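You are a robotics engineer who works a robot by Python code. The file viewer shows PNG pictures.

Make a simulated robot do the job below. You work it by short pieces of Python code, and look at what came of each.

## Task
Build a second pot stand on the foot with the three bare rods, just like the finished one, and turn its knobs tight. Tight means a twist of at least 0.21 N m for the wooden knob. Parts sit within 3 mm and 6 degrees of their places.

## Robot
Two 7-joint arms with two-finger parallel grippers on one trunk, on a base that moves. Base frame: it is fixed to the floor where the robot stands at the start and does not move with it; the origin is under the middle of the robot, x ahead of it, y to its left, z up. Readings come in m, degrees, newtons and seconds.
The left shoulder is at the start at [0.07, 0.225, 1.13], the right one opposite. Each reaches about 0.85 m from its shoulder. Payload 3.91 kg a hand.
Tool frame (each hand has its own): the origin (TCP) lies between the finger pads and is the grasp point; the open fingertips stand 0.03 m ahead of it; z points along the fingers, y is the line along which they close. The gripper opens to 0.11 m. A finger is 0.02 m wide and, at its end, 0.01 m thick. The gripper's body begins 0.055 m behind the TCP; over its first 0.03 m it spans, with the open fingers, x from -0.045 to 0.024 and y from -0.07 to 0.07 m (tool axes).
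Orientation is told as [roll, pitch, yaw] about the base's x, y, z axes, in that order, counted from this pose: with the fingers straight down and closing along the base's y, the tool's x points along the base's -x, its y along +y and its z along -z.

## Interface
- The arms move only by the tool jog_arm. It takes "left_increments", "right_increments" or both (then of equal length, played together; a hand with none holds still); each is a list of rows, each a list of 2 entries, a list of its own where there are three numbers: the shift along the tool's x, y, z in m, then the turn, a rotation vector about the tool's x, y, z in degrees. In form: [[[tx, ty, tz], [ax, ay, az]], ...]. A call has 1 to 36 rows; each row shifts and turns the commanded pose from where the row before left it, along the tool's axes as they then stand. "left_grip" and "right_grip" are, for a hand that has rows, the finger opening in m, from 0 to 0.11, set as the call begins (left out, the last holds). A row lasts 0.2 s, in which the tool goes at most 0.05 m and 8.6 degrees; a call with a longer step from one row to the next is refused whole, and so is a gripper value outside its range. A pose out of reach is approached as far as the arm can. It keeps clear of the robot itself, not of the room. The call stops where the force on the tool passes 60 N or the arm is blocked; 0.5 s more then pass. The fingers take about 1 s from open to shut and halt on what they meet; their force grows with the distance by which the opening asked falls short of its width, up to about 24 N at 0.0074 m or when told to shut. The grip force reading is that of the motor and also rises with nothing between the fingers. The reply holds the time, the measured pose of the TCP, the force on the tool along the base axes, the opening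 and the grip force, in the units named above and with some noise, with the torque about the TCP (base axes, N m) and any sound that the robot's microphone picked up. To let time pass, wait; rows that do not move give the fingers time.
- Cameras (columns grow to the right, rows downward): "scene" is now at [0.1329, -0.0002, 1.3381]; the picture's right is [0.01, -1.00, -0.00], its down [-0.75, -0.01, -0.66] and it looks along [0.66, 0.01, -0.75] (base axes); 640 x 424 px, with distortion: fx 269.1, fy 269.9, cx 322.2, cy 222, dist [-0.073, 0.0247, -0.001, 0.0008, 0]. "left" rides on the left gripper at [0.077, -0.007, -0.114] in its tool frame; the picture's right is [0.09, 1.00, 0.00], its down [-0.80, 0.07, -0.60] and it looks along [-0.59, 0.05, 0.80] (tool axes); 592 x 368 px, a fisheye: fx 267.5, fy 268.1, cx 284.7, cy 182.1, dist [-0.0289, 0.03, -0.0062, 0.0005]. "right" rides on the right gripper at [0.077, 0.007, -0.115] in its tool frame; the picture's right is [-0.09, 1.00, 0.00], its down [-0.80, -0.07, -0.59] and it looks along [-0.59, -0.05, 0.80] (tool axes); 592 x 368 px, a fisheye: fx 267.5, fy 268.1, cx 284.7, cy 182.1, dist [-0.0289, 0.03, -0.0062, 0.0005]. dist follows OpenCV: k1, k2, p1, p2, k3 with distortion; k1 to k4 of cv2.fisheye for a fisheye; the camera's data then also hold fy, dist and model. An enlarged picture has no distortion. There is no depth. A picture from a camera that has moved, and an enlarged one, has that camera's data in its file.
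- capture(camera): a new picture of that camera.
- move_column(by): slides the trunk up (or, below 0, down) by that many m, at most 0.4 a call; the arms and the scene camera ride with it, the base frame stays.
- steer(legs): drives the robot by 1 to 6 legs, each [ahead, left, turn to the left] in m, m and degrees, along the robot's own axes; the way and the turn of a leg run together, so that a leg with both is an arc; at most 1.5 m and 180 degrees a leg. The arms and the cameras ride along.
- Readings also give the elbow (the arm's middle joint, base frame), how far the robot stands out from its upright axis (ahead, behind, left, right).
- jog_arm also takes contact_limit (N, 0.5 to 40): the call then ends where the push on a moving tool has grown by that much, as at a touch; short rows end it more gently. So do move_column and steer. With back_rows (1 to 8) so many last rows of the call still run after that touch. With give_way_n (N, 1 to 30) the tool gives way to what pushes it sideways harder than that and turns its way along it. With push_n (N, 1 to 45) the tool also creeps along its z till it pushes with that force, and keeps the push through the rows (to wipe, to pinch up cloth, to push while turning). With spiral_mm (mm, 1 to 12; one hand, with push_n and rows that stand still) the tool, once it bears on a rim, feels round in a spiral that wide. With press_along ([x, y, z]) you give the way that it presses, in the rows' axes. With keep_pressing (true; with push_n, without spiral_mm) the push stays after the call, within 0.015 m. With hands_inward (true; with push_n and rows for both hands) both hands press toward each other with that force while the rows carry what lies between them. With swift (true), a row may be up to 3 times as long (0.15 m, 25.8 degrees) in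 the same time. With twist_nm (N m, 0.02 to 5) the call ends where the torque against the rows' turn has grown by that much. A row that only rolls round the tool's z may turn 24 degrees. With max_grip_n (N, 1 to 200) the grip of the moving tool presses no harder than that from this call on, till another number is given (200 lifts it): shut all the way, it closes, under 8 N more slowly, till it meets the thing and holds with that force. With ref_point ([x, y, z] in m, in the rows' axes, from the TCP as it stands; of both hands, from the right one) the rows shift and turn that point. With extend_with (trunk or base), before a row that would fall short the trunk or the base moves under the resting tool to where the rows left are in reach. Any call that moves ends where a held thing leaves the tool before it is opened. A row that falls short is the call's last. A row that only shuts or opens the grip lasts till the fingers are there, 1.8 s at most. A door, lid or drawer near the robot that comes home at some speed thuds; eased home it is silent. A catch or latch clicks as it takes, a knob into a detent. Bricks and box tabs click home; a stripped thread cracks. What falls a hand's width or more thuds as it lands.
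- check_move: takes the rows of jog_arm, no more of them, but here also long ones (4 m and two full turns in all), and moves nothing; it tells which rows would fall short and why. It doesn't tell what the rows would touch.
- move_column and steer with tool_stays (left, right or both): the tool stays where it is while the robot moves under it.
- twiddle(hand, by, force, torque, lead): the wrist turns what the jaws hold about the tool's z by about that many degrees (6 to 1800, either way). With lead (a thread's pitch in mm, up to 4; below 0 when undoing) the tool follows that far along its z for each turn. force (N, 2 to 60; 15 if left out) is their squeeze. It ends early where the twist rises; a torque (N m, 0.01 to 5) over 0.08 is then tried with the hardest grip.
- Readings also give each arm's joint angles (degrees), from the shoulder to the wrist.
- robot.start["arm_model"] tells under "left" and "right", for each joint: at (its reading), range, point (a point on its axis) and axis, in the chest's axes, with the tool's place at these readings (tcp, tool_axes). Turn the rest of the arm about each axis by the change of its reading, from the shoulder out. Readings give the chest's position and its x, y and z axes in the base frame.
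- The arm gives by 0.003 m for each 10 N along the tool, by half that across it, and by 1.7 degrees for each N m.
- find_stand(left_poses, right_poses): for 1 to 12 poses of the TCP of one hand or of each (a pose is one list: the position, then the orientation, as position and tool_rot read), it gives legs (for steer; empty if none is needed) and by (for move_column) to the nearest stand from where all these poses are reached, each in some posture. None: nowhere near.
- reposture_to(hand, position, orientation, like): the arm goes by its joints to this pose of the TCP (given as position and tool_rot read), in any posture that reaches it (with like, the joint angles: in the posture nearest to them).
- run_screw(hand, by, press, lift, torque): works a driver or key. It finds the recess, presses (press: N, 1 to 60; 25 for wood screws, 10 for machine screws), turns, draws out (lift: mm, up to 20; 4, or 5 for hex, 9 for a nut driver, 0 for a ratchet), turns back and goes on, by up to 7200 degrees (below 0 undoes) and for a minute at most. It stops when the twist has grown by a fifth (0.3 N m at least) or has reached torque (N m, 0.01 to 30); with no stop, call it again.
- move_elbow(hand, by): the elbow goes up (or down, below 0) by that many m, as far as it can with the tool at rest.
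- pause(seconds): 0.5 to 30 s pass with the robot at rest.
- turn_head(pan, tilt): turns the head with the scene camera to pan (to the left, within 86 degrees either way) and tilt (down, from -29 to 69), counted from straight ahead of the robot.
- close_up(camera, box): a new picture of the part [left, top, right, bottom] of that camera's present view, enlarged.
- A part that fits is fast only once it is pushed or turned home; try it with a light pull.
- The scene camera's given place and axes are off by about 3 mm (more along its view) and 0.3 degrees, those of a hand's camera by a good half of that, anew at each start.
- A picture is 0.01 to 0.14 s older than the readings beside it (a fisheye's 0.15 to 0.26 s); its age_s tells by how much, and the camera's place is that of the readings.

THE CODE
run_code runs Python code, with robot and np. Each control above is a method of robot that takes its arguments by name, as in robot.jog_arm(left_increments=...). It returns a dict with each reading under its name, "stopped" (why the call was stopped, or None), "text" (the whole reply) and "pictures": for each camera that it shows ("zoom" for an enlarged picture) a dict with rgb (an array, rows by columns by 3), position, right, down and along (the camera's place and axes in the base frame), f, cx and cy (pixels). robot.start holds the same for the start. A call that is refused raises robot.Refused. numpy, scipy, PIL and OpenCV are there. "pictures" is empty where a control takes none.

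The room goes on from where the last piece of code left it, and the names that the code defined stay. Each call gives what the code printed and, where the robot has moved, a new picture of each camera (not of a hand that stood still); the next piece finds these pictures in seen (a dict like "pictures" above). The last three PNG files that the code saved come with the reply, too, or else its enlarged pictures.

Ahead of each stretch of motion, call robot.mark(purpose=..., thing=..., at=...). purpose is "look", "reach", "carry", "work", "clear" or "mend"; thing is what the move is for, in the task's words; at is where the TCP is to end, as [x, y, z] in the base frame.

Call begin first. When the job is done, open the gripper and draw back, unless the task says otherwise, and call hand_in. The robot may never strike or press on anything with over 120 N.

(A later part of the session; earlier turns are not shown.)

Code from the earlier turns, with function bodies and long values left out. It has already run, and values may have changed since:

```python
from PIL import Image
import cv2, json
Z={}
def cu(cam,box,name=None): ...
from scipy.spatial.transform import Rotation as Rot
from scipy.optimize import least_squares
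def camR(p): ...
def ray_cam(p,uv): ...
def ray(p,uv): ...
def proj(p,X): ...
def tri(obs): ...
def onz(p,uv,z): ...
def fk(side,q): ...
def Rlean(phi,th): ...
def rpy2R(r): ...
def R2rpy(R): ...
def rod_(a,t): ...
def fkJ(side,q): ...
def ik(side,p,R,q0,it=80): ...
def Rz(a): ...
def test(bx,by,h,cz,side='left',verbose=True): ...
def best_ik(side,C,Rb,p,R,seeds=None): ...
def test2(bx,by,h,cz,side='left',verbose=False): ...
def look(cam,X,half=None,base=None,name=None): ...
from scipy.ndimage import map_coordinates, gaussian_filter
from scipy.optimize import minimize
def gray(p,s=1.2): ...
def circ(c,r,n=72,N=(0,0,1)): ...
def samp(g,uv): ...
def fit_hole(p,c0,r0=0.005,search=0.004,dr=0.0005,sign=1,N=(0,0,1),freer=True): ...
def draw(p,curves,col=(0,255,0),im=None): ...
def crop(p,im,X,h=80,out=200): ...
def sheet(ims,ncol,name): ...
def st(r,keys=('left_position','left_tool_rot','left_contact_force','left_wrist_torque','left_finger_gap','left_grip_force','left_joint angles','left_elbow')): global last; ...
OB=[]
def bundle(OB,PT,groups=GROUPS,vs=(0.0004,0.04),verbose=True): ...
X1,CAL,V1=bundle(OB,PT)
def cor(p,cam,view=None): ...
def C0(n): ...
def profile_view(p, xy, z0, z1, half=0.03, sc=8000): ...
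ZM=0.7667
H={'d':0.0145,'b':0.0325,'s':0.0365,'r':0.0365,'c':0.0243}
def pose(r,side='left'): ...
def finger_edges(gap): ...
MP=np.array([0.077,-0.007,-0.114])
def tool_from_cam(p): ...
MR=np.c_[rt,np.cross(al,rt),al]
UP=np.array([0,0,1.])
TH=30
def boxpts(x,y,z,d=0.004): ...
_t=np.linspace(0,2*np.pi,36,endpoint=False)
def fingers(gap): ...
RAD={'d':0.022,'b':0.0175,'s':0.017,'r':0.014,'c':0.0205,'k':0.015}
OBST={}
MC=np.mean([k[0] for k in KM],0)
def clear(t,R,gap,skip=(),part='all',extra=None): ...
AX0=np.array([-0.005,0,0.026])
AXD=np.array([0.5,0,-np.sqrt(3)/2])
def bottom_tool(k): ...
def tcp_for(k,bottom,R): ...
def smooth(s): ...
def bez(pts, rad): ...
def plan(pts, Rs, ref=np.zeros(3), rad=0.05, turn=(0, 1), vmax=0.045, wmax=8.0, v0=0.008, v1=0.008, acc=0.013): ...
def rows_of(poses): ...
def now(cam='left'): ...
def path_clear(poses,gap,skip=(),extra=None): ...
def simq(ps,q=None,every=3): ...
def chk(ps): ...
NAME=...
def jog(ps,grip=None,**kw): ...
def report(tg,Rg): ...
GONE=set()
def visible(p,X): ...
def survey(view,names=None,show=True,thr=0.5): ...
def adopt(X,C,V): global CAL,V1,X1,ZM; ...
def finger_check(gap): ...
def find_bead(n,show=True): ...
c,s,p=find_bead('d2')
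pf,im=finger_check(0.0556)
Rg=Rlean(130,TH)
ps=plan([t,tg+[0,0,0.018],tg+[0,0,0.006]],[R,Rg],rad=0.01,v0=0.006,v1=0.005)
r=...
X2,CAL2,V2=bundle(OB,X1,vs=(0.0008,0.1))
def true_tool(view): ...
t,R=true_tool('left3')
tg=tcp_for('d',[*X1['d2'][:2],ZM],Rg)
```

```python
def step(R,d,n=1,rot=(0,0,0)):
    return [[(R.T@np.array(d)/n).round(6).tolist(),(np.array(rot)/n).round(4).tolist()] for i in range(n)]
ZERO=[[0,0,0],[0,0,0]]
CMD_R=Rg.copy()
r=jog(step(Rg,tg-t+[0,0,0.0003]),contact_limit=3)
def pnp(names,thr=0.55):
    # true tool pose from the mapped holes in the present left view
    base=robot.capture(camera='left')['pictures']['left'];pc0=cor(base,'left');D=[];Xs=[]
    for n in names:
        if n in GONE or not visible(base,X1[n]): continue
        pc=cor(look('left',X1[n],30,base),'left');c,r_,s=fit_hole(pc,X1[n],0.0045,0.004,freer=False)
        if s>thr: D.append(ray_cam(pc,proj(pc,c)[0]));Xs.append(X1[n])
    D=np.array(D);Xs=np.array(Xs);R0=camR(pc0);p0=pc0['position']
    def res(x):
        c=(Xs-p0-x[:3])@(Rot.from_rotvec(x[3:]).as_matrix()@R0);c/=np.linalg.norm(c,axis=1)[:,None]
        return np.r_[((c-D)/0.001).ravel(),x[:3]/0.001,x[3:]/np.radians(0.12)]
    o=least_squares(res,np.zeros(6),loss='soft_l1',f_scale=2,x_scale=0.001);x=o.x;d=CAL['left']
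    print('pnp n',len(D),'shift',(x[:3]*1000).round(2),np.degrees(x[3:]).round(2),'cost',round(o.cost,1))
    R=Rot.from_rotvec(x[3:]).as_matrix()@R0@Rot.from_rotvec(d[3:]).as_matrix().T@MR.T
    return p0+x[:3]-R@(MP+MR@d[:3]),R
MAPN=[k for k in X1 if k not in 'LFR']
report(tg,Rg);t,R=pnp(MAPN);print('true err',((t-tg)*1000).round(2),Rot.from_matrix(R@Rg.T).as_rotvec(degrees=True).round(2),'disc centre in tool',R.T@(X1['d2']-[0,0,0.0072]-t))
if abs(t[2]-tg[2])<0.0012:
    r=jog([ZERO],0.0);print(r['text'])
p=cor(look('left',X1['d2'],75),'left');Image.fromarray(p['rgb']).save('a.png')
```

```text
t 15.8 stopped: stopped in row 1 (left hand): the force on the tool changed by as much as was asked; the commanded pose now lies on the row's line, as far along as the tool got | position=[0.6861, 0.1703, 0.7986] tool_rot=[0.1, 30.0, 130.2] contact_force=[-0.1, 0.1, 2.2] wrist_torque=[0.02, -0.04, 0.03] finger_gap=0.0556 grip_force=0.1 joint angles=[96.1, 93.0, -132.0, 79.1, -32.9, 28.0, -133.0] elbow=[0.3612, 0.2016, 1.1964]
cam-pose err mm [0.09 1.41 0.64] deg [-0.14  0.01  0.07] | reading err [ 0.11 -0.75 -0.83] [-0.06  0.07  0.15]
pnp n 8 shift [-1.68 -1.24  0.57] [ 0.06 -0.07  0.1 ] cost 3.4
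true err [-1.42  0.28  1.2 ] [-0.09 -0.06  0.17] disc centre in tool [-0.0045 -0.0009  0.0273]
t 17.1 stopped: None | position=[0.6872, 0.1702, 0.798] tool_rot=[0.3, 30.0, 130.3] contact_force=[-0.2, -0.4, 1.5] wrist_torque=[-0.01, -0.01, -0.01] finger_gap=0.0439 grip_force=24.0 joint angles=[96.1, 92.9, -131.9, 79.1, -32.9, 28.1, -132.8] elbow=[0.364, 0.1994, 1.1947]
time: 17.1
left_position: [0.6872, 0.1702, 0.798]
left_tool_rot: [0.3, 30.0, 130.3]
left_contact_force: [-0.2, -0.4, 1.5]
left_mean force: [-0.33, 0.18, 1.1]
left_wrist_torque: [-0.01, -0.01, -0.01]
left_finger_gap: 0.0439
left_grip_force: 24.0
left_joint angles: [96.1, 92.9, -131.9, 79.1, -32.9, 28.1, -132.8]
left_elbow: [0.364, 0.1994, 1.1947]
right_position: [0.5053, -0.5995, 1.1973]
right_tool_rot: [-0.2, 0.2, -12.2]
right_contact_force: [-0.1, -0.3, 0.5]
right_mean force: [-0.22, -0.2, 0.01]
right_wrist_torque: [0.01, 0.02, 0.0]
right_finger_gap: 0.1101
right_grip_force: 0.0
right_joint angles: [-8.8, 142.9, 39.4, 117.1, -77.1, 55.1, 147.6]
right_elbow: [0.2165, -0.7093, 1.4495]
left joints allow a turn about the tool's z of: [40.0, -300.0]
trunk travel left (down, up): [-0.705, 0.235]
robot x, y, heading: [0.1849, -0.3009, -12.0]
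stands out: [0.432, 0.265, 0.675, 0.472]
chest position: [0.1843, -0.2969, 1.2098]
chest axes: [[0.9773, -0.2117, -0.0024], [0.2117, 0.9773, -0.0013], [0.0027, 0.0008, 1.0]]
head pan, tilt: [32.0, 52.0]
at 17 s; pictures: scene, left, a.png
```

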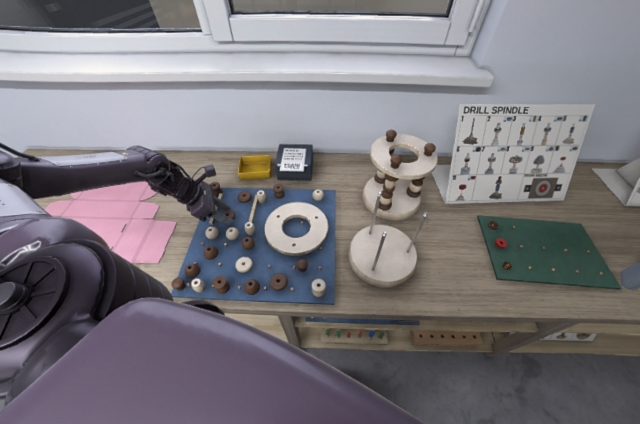

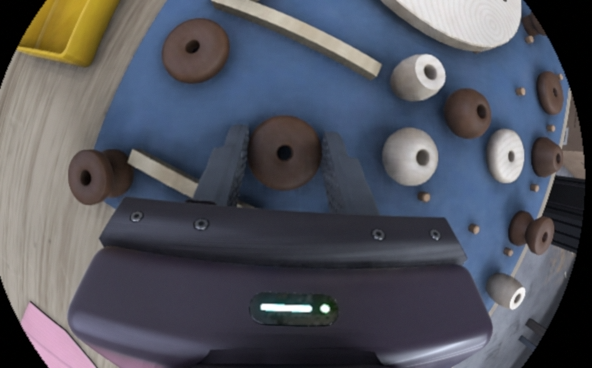

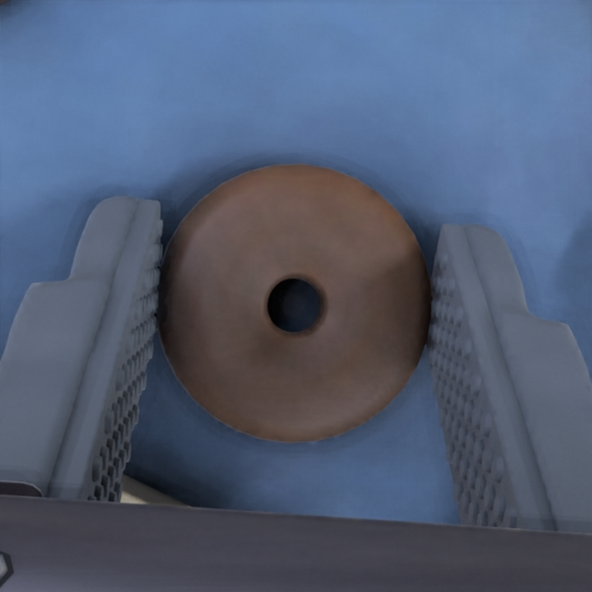

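```python
GONE.add('d2');OBST.pop('d2')
t,R=pnp(MAPN)
def in_hand(k,bt=None):
    # top hole of the held bead, in the tool frame
    base=robot.capture(camera='left')['pictures']['left'];tt,RR=tool_from_cam(base)
    top=(bottom_tool(k) if bt is None else bt)+H[k]*AXD;p=cor(look('left',tt+RR@top,40,base),'left')
    c,r_,s=fit_hole(p,tt+RR@top,0.0045,0.004,freer=False);return RR.T@(c-tt),s,p,c
BT=R.T@(np.r_[X1['d2'][:2],ZM]-t);top,s,p,c=in_hand('d',BT);print(BT,top,s);BT=top-H['d']*AXD;print(BT)
def bead_pts(k,bt):
    a=np.cross(AXD,[0,1,0.]);return np.concatenate([bt+z*AXD+RAD[k]*(np.outer(np.cos(_t),a)+np.outer(np.sin(_t),[0,1,0])) for z in (0,H[k])])
Rp=Rlean(130,TH);b0=t+R@BT;tip=X1['L']
ps=plan([b0,b0+[0,0,0.14],tip+[-0.02,0.10,0.045],tip+[0,0,0.04],tip+[0,0,0.012]],[R,Rp],ref=BT,rad=[(0.115,0.15),0.15,(0.04,0.02)])
print(len(ps)-1,path_clear(ps,0.044,extra=bead_pts('d',BT)));c=chk(ps);print(c)
if c.startswith('every'):
    robot.mark(purpose='carry',thing=NAME['d'],at=(np.r_[tip[:2],0.81]-Rp@BT).round(4).tolist())
    r=jog(ps);report(*ps[-1])
    top2,s,p,c=in_hand('d',BT);print(top2,s)
    Image.fromarray(p['rgb']).save('a.png')
    look('right',tip,25,name='rv');look('scene',tip,25,name='sv')
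    Image.fromarray(np.hstack([Z['rv']['rgb'][85:507],Z['sv']['rgb']])).save('b.png')
```

```text
pnp n 7 shift [-1.63 -0.45  1.05] [ 0.05 -0.06  0.09] cost 2.7
[-0.0089 -0.001   0.0331] [-0.0016 -0.001   0.0206] 1.0133462501625037
[-0.0089 -0.001   0.0331]
15 17bar 24bar 40b2 72b2 99r2 121r2 140r2 161r2 167L 128L 90L 56L 40L 32L 22L
every row is in reach
t 20.5 stopped: None | position=[0.7596, -0.2572, 0.998] tool_rot=[-0.2, 30.0, 129.6] contact_force=[-0.1, 0.6, -0.7] wrist_torque=[0.01, 0.01, -0.01] finger_gap=0.0439 grip_force=23.8 joint angles=[102.0, 54.1, -101.9, 106.9, -56.9, -2.0, -74.8] elbow=[0.5323, 0.0923, 1.2449]
cam-pose err mm [-0.66  0.23 -1.34] deg [ 0.05 -0.2  -0.31] | reading err [-0.46 -0.96 -1.68] [ 0.11 -0.13 -0.3 ]
[-0.004  -0.0022  0.0192] 0.16855847743252955
at 20 s; pictures: scene, left, a.png, b.png
```

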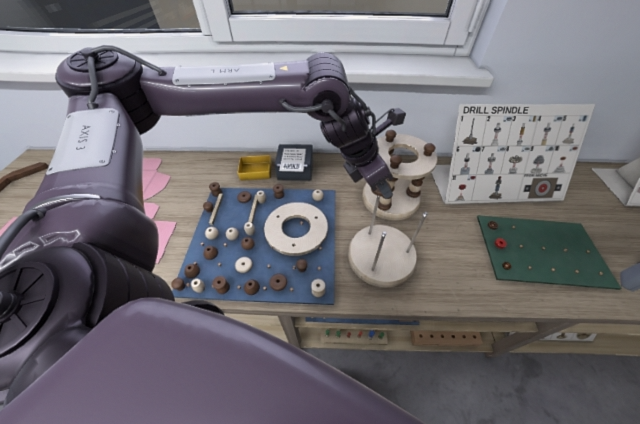

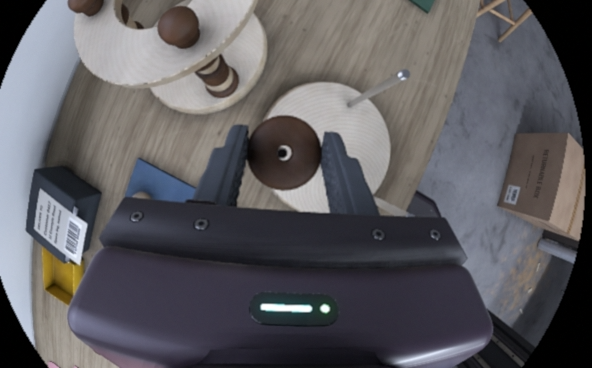

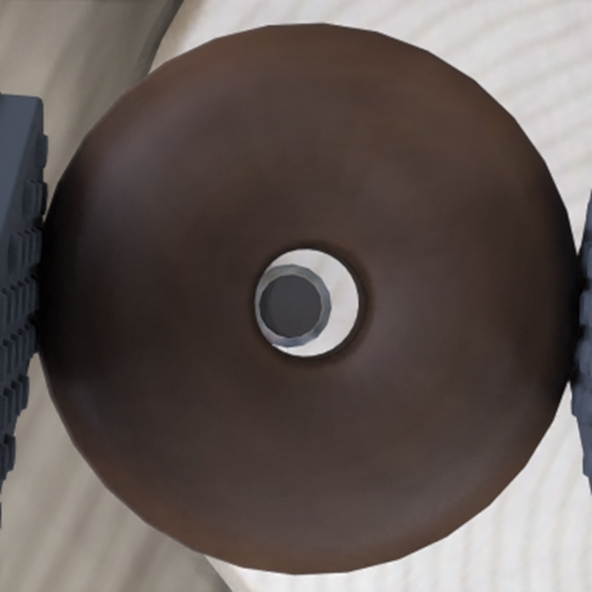

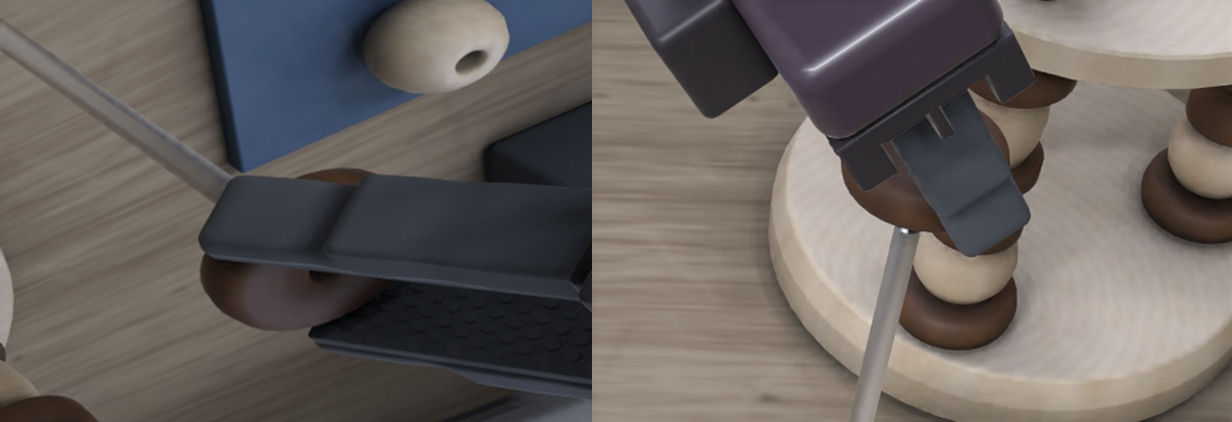

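```python
def chan(p,s=1.2):
    a=np.log(p['rgb'].astype(float)+15);return [gaussian_filter(a[...,i],s) for i in range(3)]
def edge(G,p,c,r,dr=0.00025,n=72):
    a,b=proj(p,circ(c,r+dr,n)),proj(p,circ(c,r-dr,n));return np.mean([samp(g,a)-samp(g,b) for g in G],0)
def opt2(f,search,stp=0.0003):
    s=np.arange(-search,search+1e-9,stp);b=min(((f([x,y]),x,y) for x in s for y in s));x0=np.array(b[1:])
    o=minimize(f,x0,method='Nelder-Mead',options=dict(initial_simplex=np.r_[[x0],x0+0.0002*np.eye(2)],xatol=1e-5,fatol=1e-6));return np.r_[o.x,0],-o.fun
def sight(k,BT,rod,manual_tip=None,manual_hole=None,name='a.png'):
    base=robot.capture(camera='left')['pictures']['left'];tt,RR=tool_from_cam(base)
    b=tt+RR@BT;p=cor(look('left',b,22,base),'left');G=chan(p,1.5)
    sq=lambda d:np.sqrt(np.abs(d))
    if manual_hole is None:
        d,s1=opt2(lambda x:-np.mean(sq(edge(G,p,b+[x[0],x[1],0],0.0045))),0.0015);hb=b+d
    else: hb=onz(p,manual_hole,b[2]);s1=-1
    zt=X1[rod][2];t0=onz(p,proj(p,hb)[0],zt);cu_=proj(p,hb)[0];rp=np.linalg.norm(proj(p,circ(hb,0.0045,8))-cu_,axis=1).mean()
    def f(x):
        tot=0
        for r_,dz in ((0.003,0),(0.0039,-0.001)):
            c=t0+[x[0],x[1],dz];m=np.linalg.norm(proj(p,circ(c,r_))-cu_,axis=1)<rp*0.9;tot+=np.sum(sq(edge(G,p,c,r_))*m)/72
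        return -tot
    if manual_tip is None: d,s2=opt2(f,0.004);tp_=t0+d
    else: tp_=onz(p,manual_tip,zt);s2=-1
    im=draw(p,[circ(hb,0.0045,24)]);im=draw(p,[circ(tp_,0.003,16)],(255,0,0),im)
    Image.fromarray(np.hstack([p['rgb'],im])).save(name)
    off=tp_-hb;print('hole',proj(p,hb)[0].round(1),round(s1,2),'tip',proj(p,tp_)[0].round(1),round(s2,2),'shift mm',(off*1000).round(2),'tip at',tp_,'BT',RR.T@(hb-tt))
    return off,tp_,RR.T@(hb-tt)
off,tp_,BT2=sight('d',BT,'L')
```

```text
hole [315.  306.2] 0.95 tip [299.1 309. ] 0.95 shift mm [  0.45   0.85 -10.68] tip at [ 0.7661 -0.2615  0.9546] BT [-0.0089 -0.0006  0.0331]
at 20 s; pictures: a.png
```

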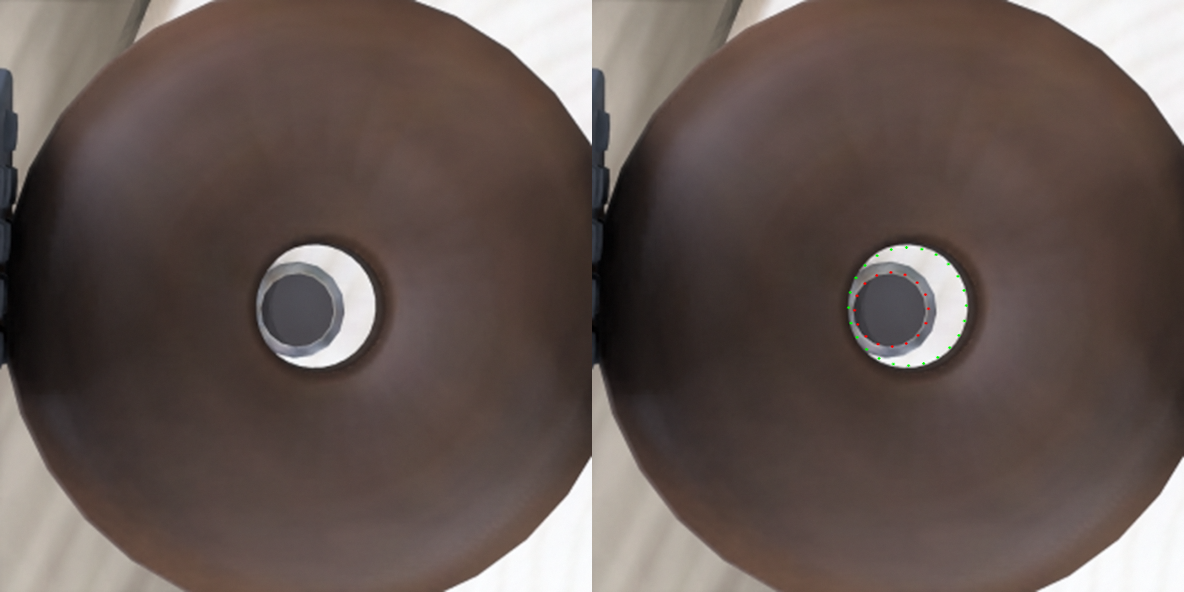

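```python
BT=BT2
t,R=now()
rows=step(Rp,[off[0],off[1],-0.004])+step(Rp,[0,0,off[2]+0.004-0.012],4)
r=jog(rows,contact_limit=3)
t1,R1=now();print('bottom',t1+R1@BT)
base=robot.capture(camera='left')['pictures']['left'];p=look('left',t1+R1@BT,22,base);Image.fromarray(p['rgb']).save('a.png')
```

```text
t 21.9 stopped: None | position=[0.7614, -0.2561, 0.972] tool_rot=[-0.2, 30.0, 129.6] contact_force=[0.4, -0.4, -0.5] wrist_torque=[0.01, -0.01, -0.01] finger_gap=0.0439 grip_force=24.2 joint angles=[99.2, 54.1, -103.0, 106.2, -54.1, -3.9, -76.4] elbow=[0.5336, 0.0947, 1.2376]
bottom [ 0.767  -0.2621  0.9407]
at 22 s; pictures: scene, left, a.png
```

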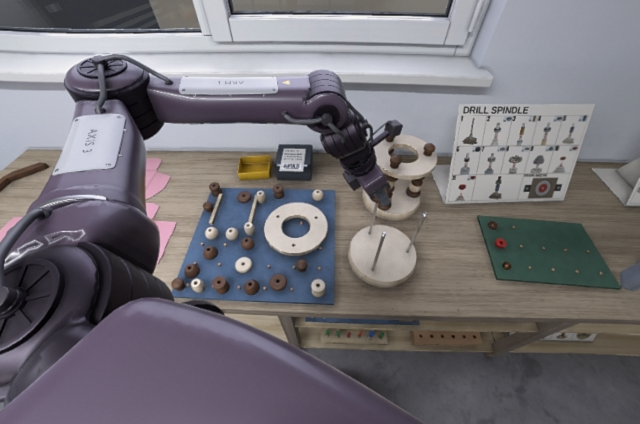

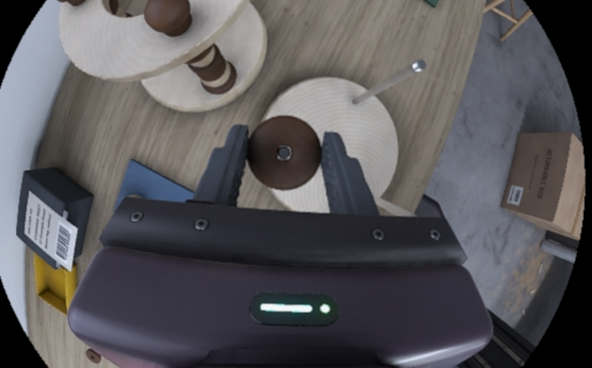

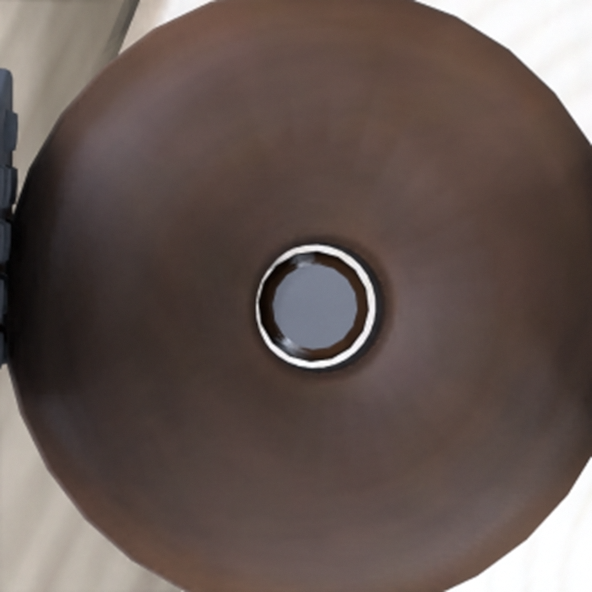

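```python
ZF=0.7865
def down(Rp,dz,vmax=0.02):
    ps=plan([np.zeros(3),[0,0,-dz]],[Rp,Rp],vmax=vmax,v0=0.005,v1=0.005,acc=0.006);return ps
zb=X1['L'][2]-0.012
ps=down(Rp,zb-(ZF+0.021));print(len(ps)-1,chk(ps))
r=jog(ps)
t1,R1=now();print('bottom',t1+R1@BT)
look('right',[0.766,-0.262,0.89],55,name='rv');look('scene',[0.766,-0.262,0.89],55,name='sv')
Image.fromarray(np.hstack([Z['rv']['rgb'][85:507],Z['sv']['rgb']])).save('b.png')
```

```text
9 every row is in reach
t 24.1 stopped: None | position=[0.7602, -0.257, 0.8368] tool_rot=[-0.3, 29.9, 129.6] contact_force=[1.9, -0.9, 0.3] wrist_torque=[-0.06, -0.05, 0.02] finger_gap=0.0439 grip_force=23.6 joint angles=[85.9, 49.8, -111.3, 98.5, -36.1, -10.4, -84.8] elbow=[0.5439, 0.0759, 1.1821]
bottom [ 0.7659 -0.2623  0.806 ]
at 24 s; pictures: scene, left, b.png
```

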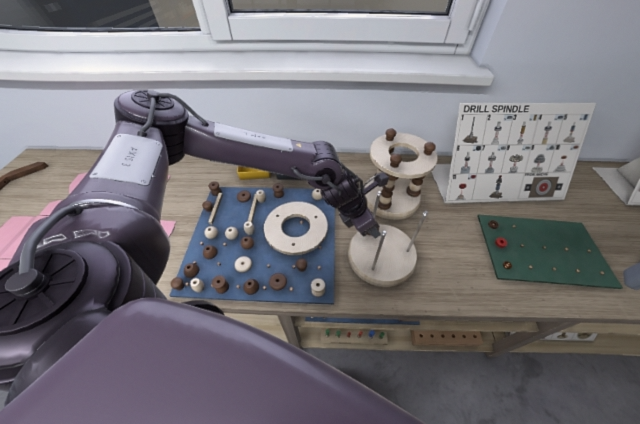

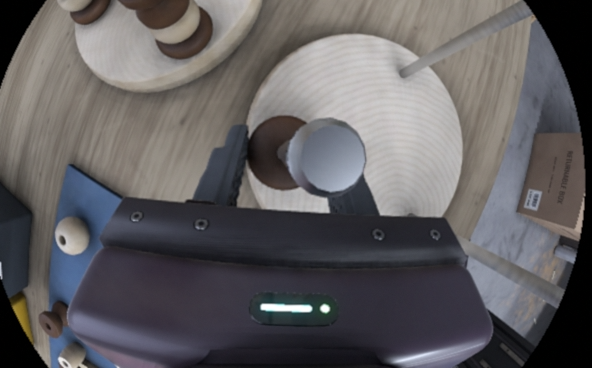

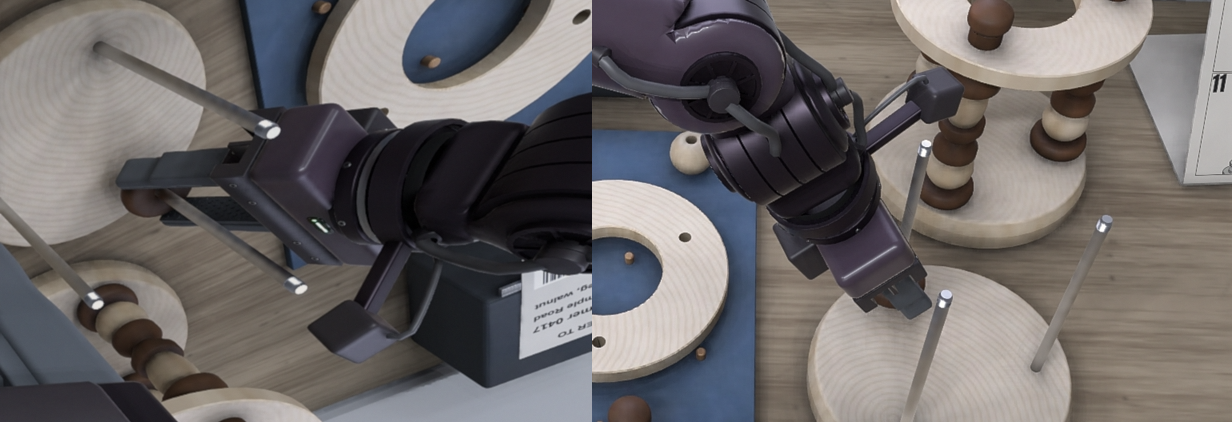

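```python
base=robot.capture(camera='left')['pictures']['left'];pc=cor(base,'left');print(pc['position'],X1['L'])
p=cor(cu('left',[275,105,380,210]),'left')
G=chan(p,1.5)
c0=onz(p,proj(p,onz(pc,(331,157),0.9546))[0],0.9546)
print(c0)
for r_ in np.arange(0.002,0.0045,0.0001):
    d,s=opt2(lambda x:-np.mean(np.sqrt(np.abs(edge(G,p,c0+[x[0],x[1],0],r_,0.00004)))),0.0006,0.0001);print(round(r_*1000,1),round(s,2),(d*1000).round(1)[:2],end=' | ')
Image.fromarray(p['rgb']).save('a.png')
p=C0('s0stand')
for z in (0.944,0.946,0.948,0.95):
    print(z,fit_hole(p,np.r_[MC[:2],z],0.041,0.003,0.0006))
print(fit_hole(C0('s1stand'),np.r_[MC[:2],0.947],0.041,0.003,0.0006))
```

```text
[ 0.7709 -0.2592  0.9757] [ 0.7665 -0.2624  0.9546]
[ 0.7674 -0.2619  0.9546]
2.0 0.23 [-0.5  0.7] | 2.1 0.24 [-0.4  0.6] | 2.2 0.25 [-0.4  0.5] | 2.3 0.25 [-0.6  0.1] | 2.4 0.27 [-0.5  0. ] | 2.5 0.31 [-0.4 -0. ] | 2.6 0.39 [-0.3 -0.1] | 2.7 0.56 [-0.2 -0.1] | 2.8 0.52 [-0.2 -0.2] | 2.9 0.52 [-0.  -0.1] | 3.0 0.47 [ 0.1 -0.1] | 3.1 0.45 [0.2 0.1] | 3.2 0.54 [0.1 0.2] | 3.3 0.42 [0.2 0.3] | 3.4 0.33 [0.5 0.2] | 3.5 0.31 [0.6 0.1] | 3.6 0.26 [0.2 0.6] | 3.7 0.23 [ 0.4 -0.2] | 3.8 0.24 [ 0.3 -0.4] | 3.9 0.23 [ 0.2 -0.5] | 4.0 0.22 [ 0.3 -0.6] | 4.1 0.19 [ 0.6 -0.6] | 4.2 0.16 [-0.6 -0.5] | 4.3 0.16 [-0.9 -0.4] | 4.4 0.16 [-0.9 -0.5] | 0.944 (array([ 0.9542, -0.2941,  0.944 ]), np.float64(0.04203123567242467), np.float64(0.2958118826949123))
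0.946 (array([ 0.95  , -0.2926,  0.946 ]), np.float64(0.04181680805043791), np.float64(0.29649503648610304))
0.948 (array([ 0.9459, -0.2911,  0.948 ]), np.float64(0.04160597217765645), np.float64(0.29718474926011806))
0.95 (array([ 0.9417, -0.2896,  0.95  ]), np.float64(0.041391610709181396), np.float64(0.2978773417860392))
(array([ 0.9481, -0.2922,  0.947 ]), np.float64(0.04171825596599327), np.float64(0.3820934856241829))
at 24 s; pictures: a.png
```

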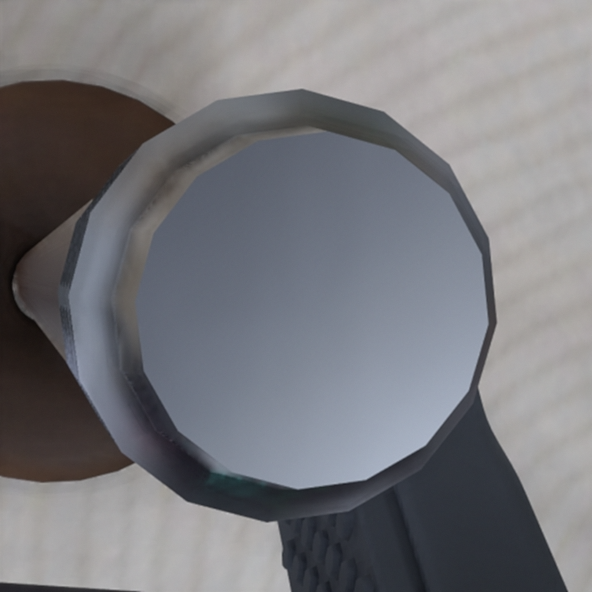

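```python
DZ=0.002   # the fingertip met the mat 2 mm above the map's value
CORNER={'d':0.0008,'b':0.0035,'s':0.001,'r':0.003,'c':0.0007}   # wanted gap between the lowest finger corner and the mat
def grasp_pose(n,phi,xy=None):
    k=n[0];Rg=Rlean(phi,TH);xy=X1[n][:2] if xy is None else xy
    t=np.r_[xy,0]-Rg@AX0;t[2]=ZM+DZ+CORNER[k]-(Rg@[-0.01,0,0.03])[2];return t,Rg
def leave_to(n,phi,Rp,phi_p,open_gap,via=None,hover=0.03,turn=(0.25,0.92),dry=False,back=0.07):
    t,_=now();tg,Rg=grasp_pose(n,phi);l=np.array([np.cos(np.radians(phi_p)),np.sin(np.radians(phi_p)),0])
    if via is None: via=[t+l*back+[0,0,max(0.01,0.89-t[2]) if t[2]<0.9 else 0.01],tg+[0,0,0.085]]
    ps=plan([t]+via+[tg+[0,0,hover]],[Rp,Rlean((phi+phi_p)/2,TH),Rg],rad=0.06,turn=turn)
    print(len(ps)-1,path_clear(ps,open_gap,('foot',)));c=chk(ps);print(c)
    if dry or not c.startswith('every'): return ps
    robot.mark(purpose='clear',thing=HELD,at=ps[3][0].round(4).tolist())
    r=jog([ZERO],open_gap)
    robot.mark(purpose='reach',thing=NAME[n[0]],at=tg.round(4).tolist())
    r=jog(ps);return ps
HELD=NAME['d']
ps=leave_to('b2',122,Rp,130,0.054)
t,R=pnp(MAPN);print(((t-ps[-1][0])*1000).round(1))
look('scene',[0.74,-0.29,0.85],60,name='sv');Image.fromarray(Z['sv']['rgb']).save('b.png')
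```

```text
13 18L 23L 38L 66L 68rin 69rin 68rin 68rin 56r2 53r2 40b2 19b2 10b2
every row is in reach
t 24.9 stopped: None | position=[0.7596, -0.2559, 0.8377] tool_rot=[-0.2, 29.9, 129.6] contact_force=[0.3, 0.0, 0.9] wrist_torque=[0.01, -0.01, 0.01] finger_gap=0.054 grip_force=0.0 joint angles=[85.9, 49.9, -111.3, 98.5, -36.1, -10.4, -84.8] elbow=[0.5446, 0.0752, 1.1857]
t 28.0 stopped: None | position=[0.6314, 0.116, 0.8318] tool_rot=[0.2, 29.9, 122.1] contact_force=[0.6, -1.1, 0.8] wrist_torque=[0.05, 0.0, -0.02] finger_gap=0.054 grip_force=0.0 joint angles=[87.6, 104.3, -115.9, 97.2, -43.4, 20.9, -140.6] elbow=[0.3047, 0.2075, 1.2059]
pnp n 10 shift [-0.5   1.3   2.84] [-0.05  0.02 -0.09] cost 6.9
[1.6 0.7 2.8]
at 28 s; pictures: scene, left, b.png
```

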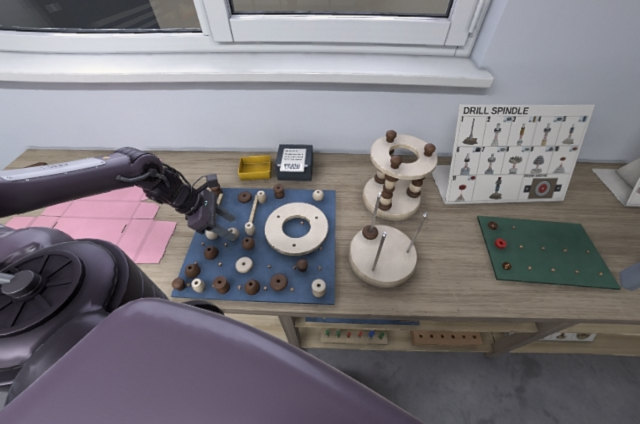

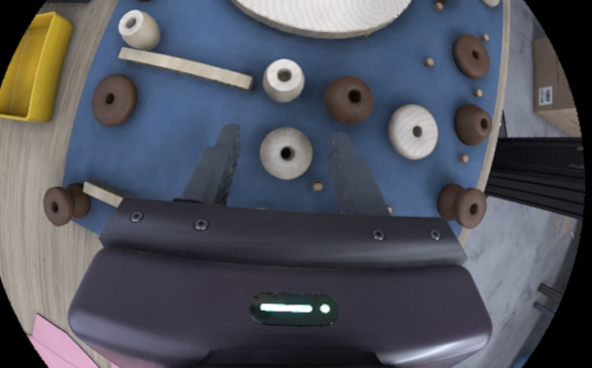

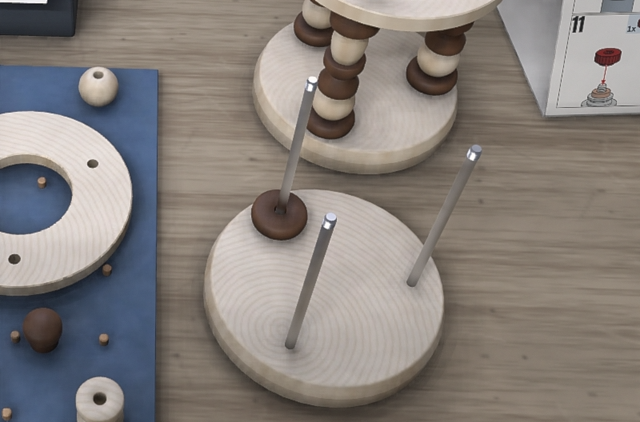

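```python
def pnp(names=None,thr=0.55,quiet=False):
    names=names or MAPN
    base=robot.capture(camera='left')['pictures']['left'];pc0=cor(base,'left');D=[];Xs=[]
    for n in names:
        if n in GONE or not visible(base,X1[n]): continue
        pc=cor(look('left',X1[n],30,base),'left');c,r_,s=fit_hole(pc,X1[n],0.0045,0.005,freer=False)
        if s>thr: D.append(ray_cam(pc,proj(pc,c)[0]));Xs.append(X1[n])
    D=np.array(D).reshape(-1,3);Xs=np.array(Xs).reshape(-1,3);R0=camR(pc0);p0=pc0['position']
    def res(x):
        c=(Xs-p0-x[:3])@(Rot.from_rotvec(x[3:]).as_matrix()@R0);c/=np.linalg.norm(c,axis=1)[:,None]
        return np.r_[((c-D)/0.001).ravel(),(x[:3]-[0,0,0.001])/0.0013,x[3:]/np.radians(0.12)]
    o=least_squares(res,np.zeros(6),loss='soft_l1',f_scale=2,x_scale=0.001);x=o.x;d=CAL['left']
    if not quiet: print('pnp n',len(D),'shift',(x[:3]*1000).round(2),np.degrees(x[3:]).round(2),'cost',round(o.cost,1))
    R=Rot.from_rotvec(x[3:]).as_matrix()@R0@Rot.from_rotvec(d[3:]).as_matrix().T@MR.T
    return p0+x[:3]-R@(MP+MR@d[:3]),R
def pick(n,phi,margin=0.011):
    global BT,HELD
    k=n[0];t,R=pnp();tg,Rg=grasp_pose(n,phi);print('to go',((tg-t)*1000).round(1),Rot.from_matrix(Rg@R.T).as_rotvec(degrees=True).round(2))
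    ps=plan([t,tg+[0,0,0.6*(t[2]-tg[2])],tg],[R,Rg],rad=0.008,turn=(0,0.6),vmax=0.005,v0=0.005,v1=0.003)
    gap=2*RAD[k]+margin;print(path_clear(ps[-3:],gap,(n,)))
    r=jog(ps,gap if abs(gap-last['left_finger_gap'])>0.0032 else None,contact_limit=3)
    t,R=pnp();e=t-tg;print('at grasp err',(e*1000).round(1))
    if np.abs(e[:2]).max()>0.003 or e[2]>(0.0016 if k in 'dc' else 0.003): print('NOT CLOSED');return False
    r=jog([ZERO],0.0);HELD=NAME[k]
    GONE.add(n);OBST.pop(n);t,R=pnp(quiet=True)
    top0=R.T@(X1[n]-t);top,s,p,c=in_hand(k,top0-H[k]*AXD);print('top in tool',top0,top,round(s,2))
    BT=(top if s>0.6 else top0)-H[k]*(R.T@UP);Image.fromarray(p['rgb']).save('b.png')
    return abs(r['left_finger_gap']-2*RAD[k]+0.002)<0.0025
def carry(k,rod,phi_p,via=None,rad=None,turn=(0.12,0.9),dry=False):
    global Rp
    t,R=pnp(quiet=True);Rp=Rlean(phi_p,TH);b0=t+R@BT;tip=X1[rod]
    if via is None:
        d=tip[:2]-b0[:2];d=np.r_[d/np.linalg.norm(d),0];via=[b0+[0,0,0.14],tip-0.11*d+[0,0,0.045]];rad=[(0.11,0.15),0.15]
    ps=plan([b0]+via+[tip+[0,0,0.04],tip+[0,0,0.012]],[R,Rp],ref=BT,rad=rad+[(0.04,0.02)],turn=turn)
    print(len(ps)-1,path_clear(ps,2*RAD[k],extra=bead_pts(k,BT)));c=chk(ps);print(c)
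    if dry or not c.startswith('every'): return ps
    robot.mark(purpose='carry',thing=NAME[k],at=(np.r_[tip[:2],max(TOPZ[rod],ZF+0.02)]-Rp@BT).round(4).tolist())
    r=jog(ps);report(*ps[-1]);return ps
TOPZ={'L':ZF+H['d'],'F':ZF,'R':ZF}
if pick('b2',122):
    ps=carry('b','L',130);off,tp_,BT2=sight('b',BT,'L')
```

```text
pnp n 10 shift [-0.52  1.32  2.85] [-0.06  0.02 -0.09] cost 4.4
to go [ -1.6  -0.7 -32.8] [-0.03 -0.19 -0.06]
12xb 12xb
t 29.9 stopped: None | position=[0.6289, 0.1166, 0.8009] tool_rot=[-0.2, 29.9, 121.8] contact_force=[0.9, -0.5, -0.2] wrist_torque=[-0.05, 0.01, -0.01] finger_gap=0.046 grip_force=0.1 joint angles=[87.6, 101.5, -122.3, 94.9, -36.4, 21.2, -140.1] elbow=[0.3186, 0.207, 1.1995]
pnp n 9 shift [-0.35  1.65  0.79] [-0.    0.02 -0.01] cost 6.7
at grasp err [-0.5 -0.  -0.3]
t 31.0 stopped: None | position=[0.629, 0.1169, 0.801] tool_rot=[0.1, 30.0, 122.2] contact_force=[-0.1, 0.3, 0.1] wrist_torque=[0.0, 0.02, -0.01] finger_gap=0.0352 grip_force=24.3 joint angles=[87.5, 101.4, -122.2, 94.7, -36.5, 21.4, -140.0] elbow=[0.3186, 0.207, 1.1995]
top in tool [ 0.0063 -0.0004  0.0072] [ 0.0069 -0.0008  0.0076] 0.93
15 14xb 16xb 25r2 57r2 91r2 118r2 141r2 166rin 162L 123L 87L 55L 39L 28L 18L
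every row is in reach
t 34.4 stopped: None | position=[0.7593, -0.2556, 1.002] tool_rot=[-0.4, 30.2, 129.7] contact_force=[1.0, 0.5, 0.6] wrist_torque=[-0.04, -0.01, 0.03] finger_gap=0.0352 grip_force=24.0 joint angles=[96.6, 54.7, -94.3, 106.7, -60.6, -3.9, -76.2] elbow=[0.5304, 0.0936, 1.2322]
cam-pose err mm [-1.61 -1.53  0.62] deg [ 0.02 -0.41 -0.31] | reading err [-0.33 -0.15 -0.18] [ 0.07 -0.39 -0.1 ]
hole [317.1 307.7] 0.43 tip [278.2 317.9] 0.36 shift mm [  1.42   2.55 -12.66] tip at [ 0.766  -0.2614  0.9546] BT [-0.0097 -0.0004  0.0355]
at 34 s; pictures: scene, left, b.png, a.png
```

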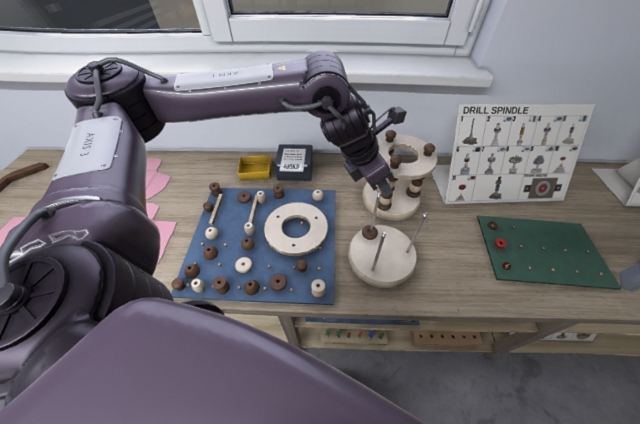

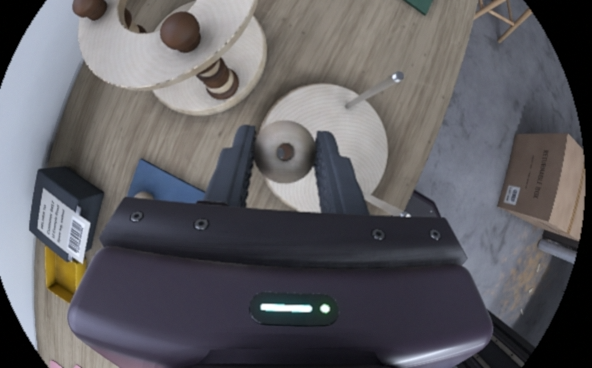

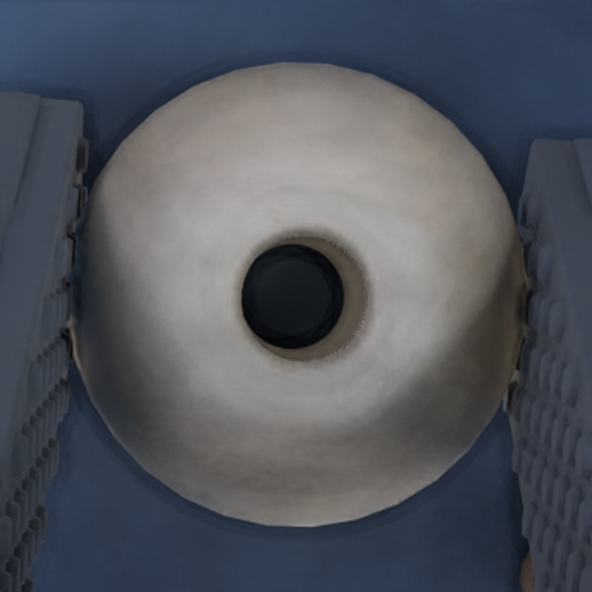

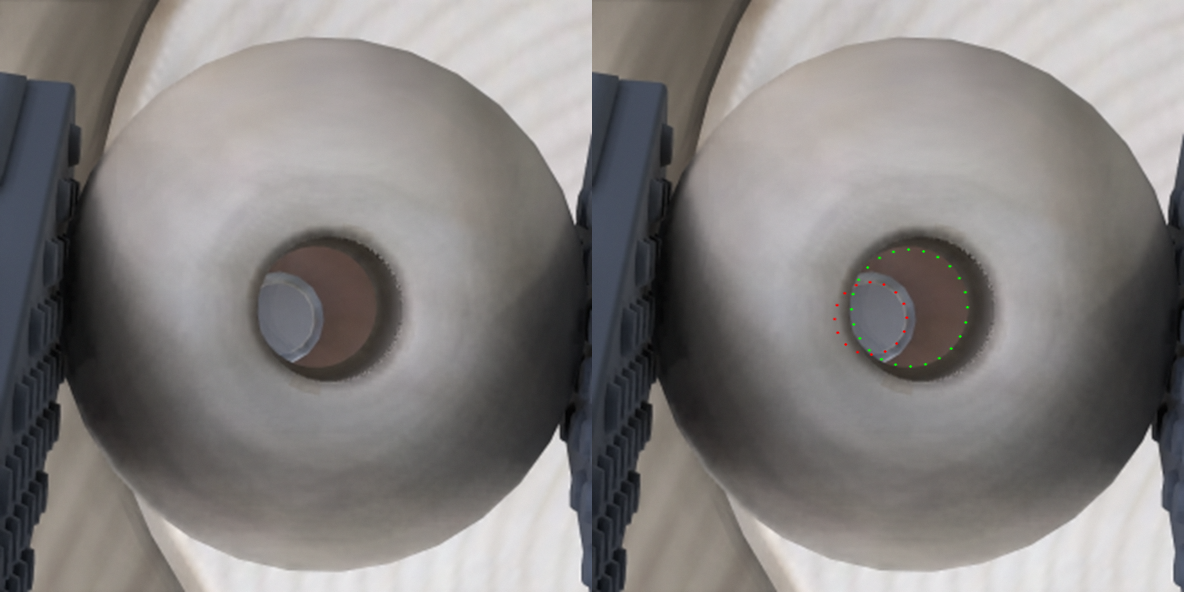

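```python
RAD['b']=0.0185
def Rnow():
    t,R=now();return t,Rot.from_matrix([R,pose(last)[1]]).mean().as_matrix()
def insert(k,rod,off,gapz=0.003):
    t,R=Rnow()
    rows=step(R,[off[0],off[1],-0.004])+step(R,[0,0,off[2]+0.004-0.014],4)
    r=jog(rows,contact_limit=3)
    if r['stopped']: print('STOPPED');return False
    zb=X1[rod][2]-0.014;goal=max(TOPZ[rod]+gapz,ZF+0.018)
    if zb-goal>0.002:
        ps=down(R,zb-goal);c=chk(ps)
        if not c.startswith('every'): print(c);return False
        r=jog(ps)
    t1,R1=now();print('bottom',t1+R1@BT,'goal',goal)
    return r['stopped'] is None and np.linalg.norm(r['left_contact_force'])<6
def after(k,rod):
    TOPZ[rod]+=H[k];o=OBST[rod];OBST['stack'+rod]=(o[0],o[1],0.023,TOPZ[rod])
def stand_view(name='b.png'):
    look('scene',[0.73,-0.30,0.86],55,name='sv');look('right',[0.73,-0.30,0.86],60,name='rv')
    Image.fromarray(np.hstack([Z['sv']['rgb'],cv2.resize(Z['rv']['rgb'],(422,422))])).save(name)
BT=BT2
if insert('b','L',off):
    ps=leave_to('sB',134,Rp,130,0.046);after('b','L');stand_view()
```

```text
t 36.1 stopped: stopped in row 5 (left hand): the force on the tool changed by as much as was asked; the commanded pose now lies on the row's line, as far along as the tool got | position=[0.761, -0.2541, 0.9803] tool_rot=[-0.4, 30.2, 129.6] contact_force=[0.0, -1.4, -0.7] wrist_torque=[-0.05, 0.0, 0.0] finger_gap=0.0352 grip_force=23.8 joint angles=[94.3, 55.2, -95.2, 106.5, -58.2, -5.4, -77.9] elbow=[0.5287, 0.0989, 1.2248]
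STOPPED
at 36 s; pictures: scene, left
```

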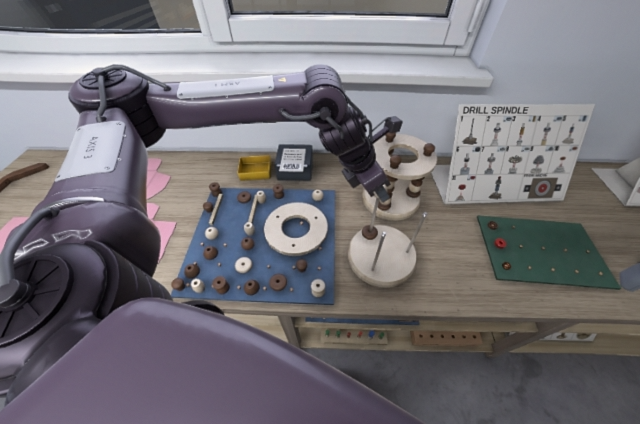

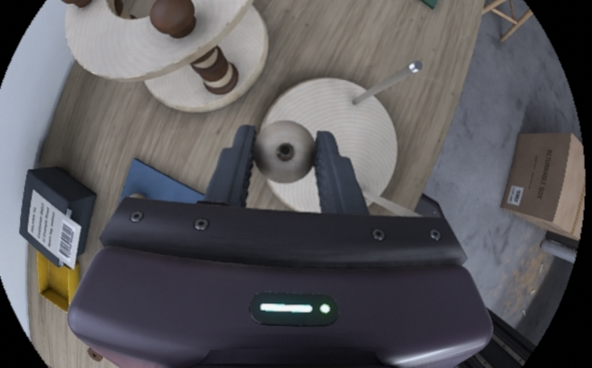

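```python
t1,R1=now();print(t1+R1@BT)
off,tp_,BT2=sight('b',BT,'L')
look('scene',X1['L'],20,name='sv');Image.fromarray(Z['sv']['rgb']).save('b.png')
```

```text
[ 0.7669 -0.2614  0.9472]
hole [319.3 282. ] 0.55 tip [314.6 292.3] 0.63 shift mm [-0.12  1.02  7.34] tip at [ 0.7671 -0.2618  0.9546] BT [-0.0085  0.0003  0.0362]
at 36 s; pictures: a.png, b.png
```

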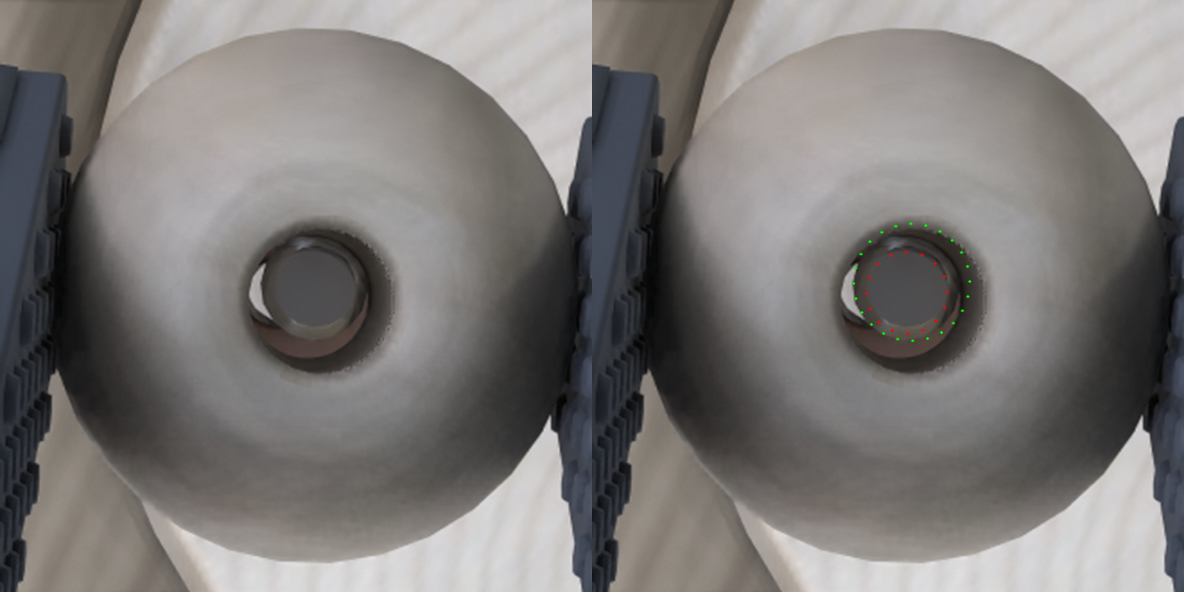

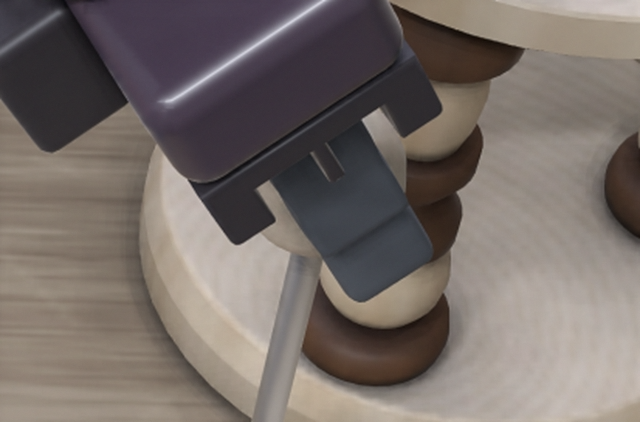

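```python
off,tp_,BT2=sight('b',BT,'L',manual_tip=(316,288),manual_hole=(308,298))
def slide(k,rod,off,gapz=0.003):
    t,R=Rnow();zb=(t+R@BT)[2];goal=max(TOPZ[rod]+gapz,ZF+0.018)
    ps=plan([np.zeros(3),[off[0],off[1],-0.004],[off[0],off[1],goal-zb]],[R,R],rad=0.003,vmax=0.02,v0=0.004,v1=0.005,acc=0.006)
    r=jog(ps);t1,R1=now();print('bottom',t1+R1@BT,'goal',goal)
    return r['stopped'] is None and np.linalg.norm(r['left_contact_force'])<6
ok=slide('b','L',off*0.8)
if ok:
    ps=leave_to('sB',134,Rp,130,0.046);after('b','L');stand_view()
```

```text
hole [308. 298.] -1 tip [316. 288.] -1 shift mm [ 0.26 -0.77  7.34] tip at [ 0.7673 -0.2621  0.9546] BT [-0.0096 -0.0004  0.0356]
t 38.4 stopped: None | position=[0.7583, -0.255, 0.8406] tool_rot=[-0.5, 30.3, 129.5] contact_force=[3.0, 0.3, 2.3] wrist_torque=[-0.01, -0.11, 0.02] finger_gap=0.0352 grip_force=24.5 joint angles=[78.2, 51.7, -101.4, 98.5, -39.5, -13.2, -88.9] elbow=[0.5369, 0.0824, 1.1632]
bottom [ 0.7652 -0.2611  0.8059] goal 0.8045
12 18L 20L 33L 57L 68rin 68rin 67rin 62sB 50sB 31sB 11sB 6sB
every row is in reach
t 39.4 stopped: None | position=[0.7589, -0.2542, 0.8398] tool_rot=[0.0, 30.1, 129.9] contact_force=[1.0, 0.3, 0.8] wrist_torque=[0.01, 0.01, 0.0] finger_gap=0.0461 grip_force=0.0 joint angles=[80.5, 51.5, -104.0, 98.5, -39.0, -11.9, -87.6] elbow=[0.5379, 0.0797, 1.1718]
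t 42.2 stopped: None | position=[0.8289, 0.0628, 0.8291] tool_rot=[0.1, 30.0, 133.5] contact_force=[0.2, -0.1, 0.4] wrist_torque=[0.0, -0.04, 0.01] finger_gap=0.0461 grip_force=0.0 joint angles=[78.2, 71.0, -104.3, 68.8, -38.4, 21.3, -118.6] elbow=[0.4627, 0.1534, 1.1797]
at 42 s; pictures: scene, left, a.png, b.png
```

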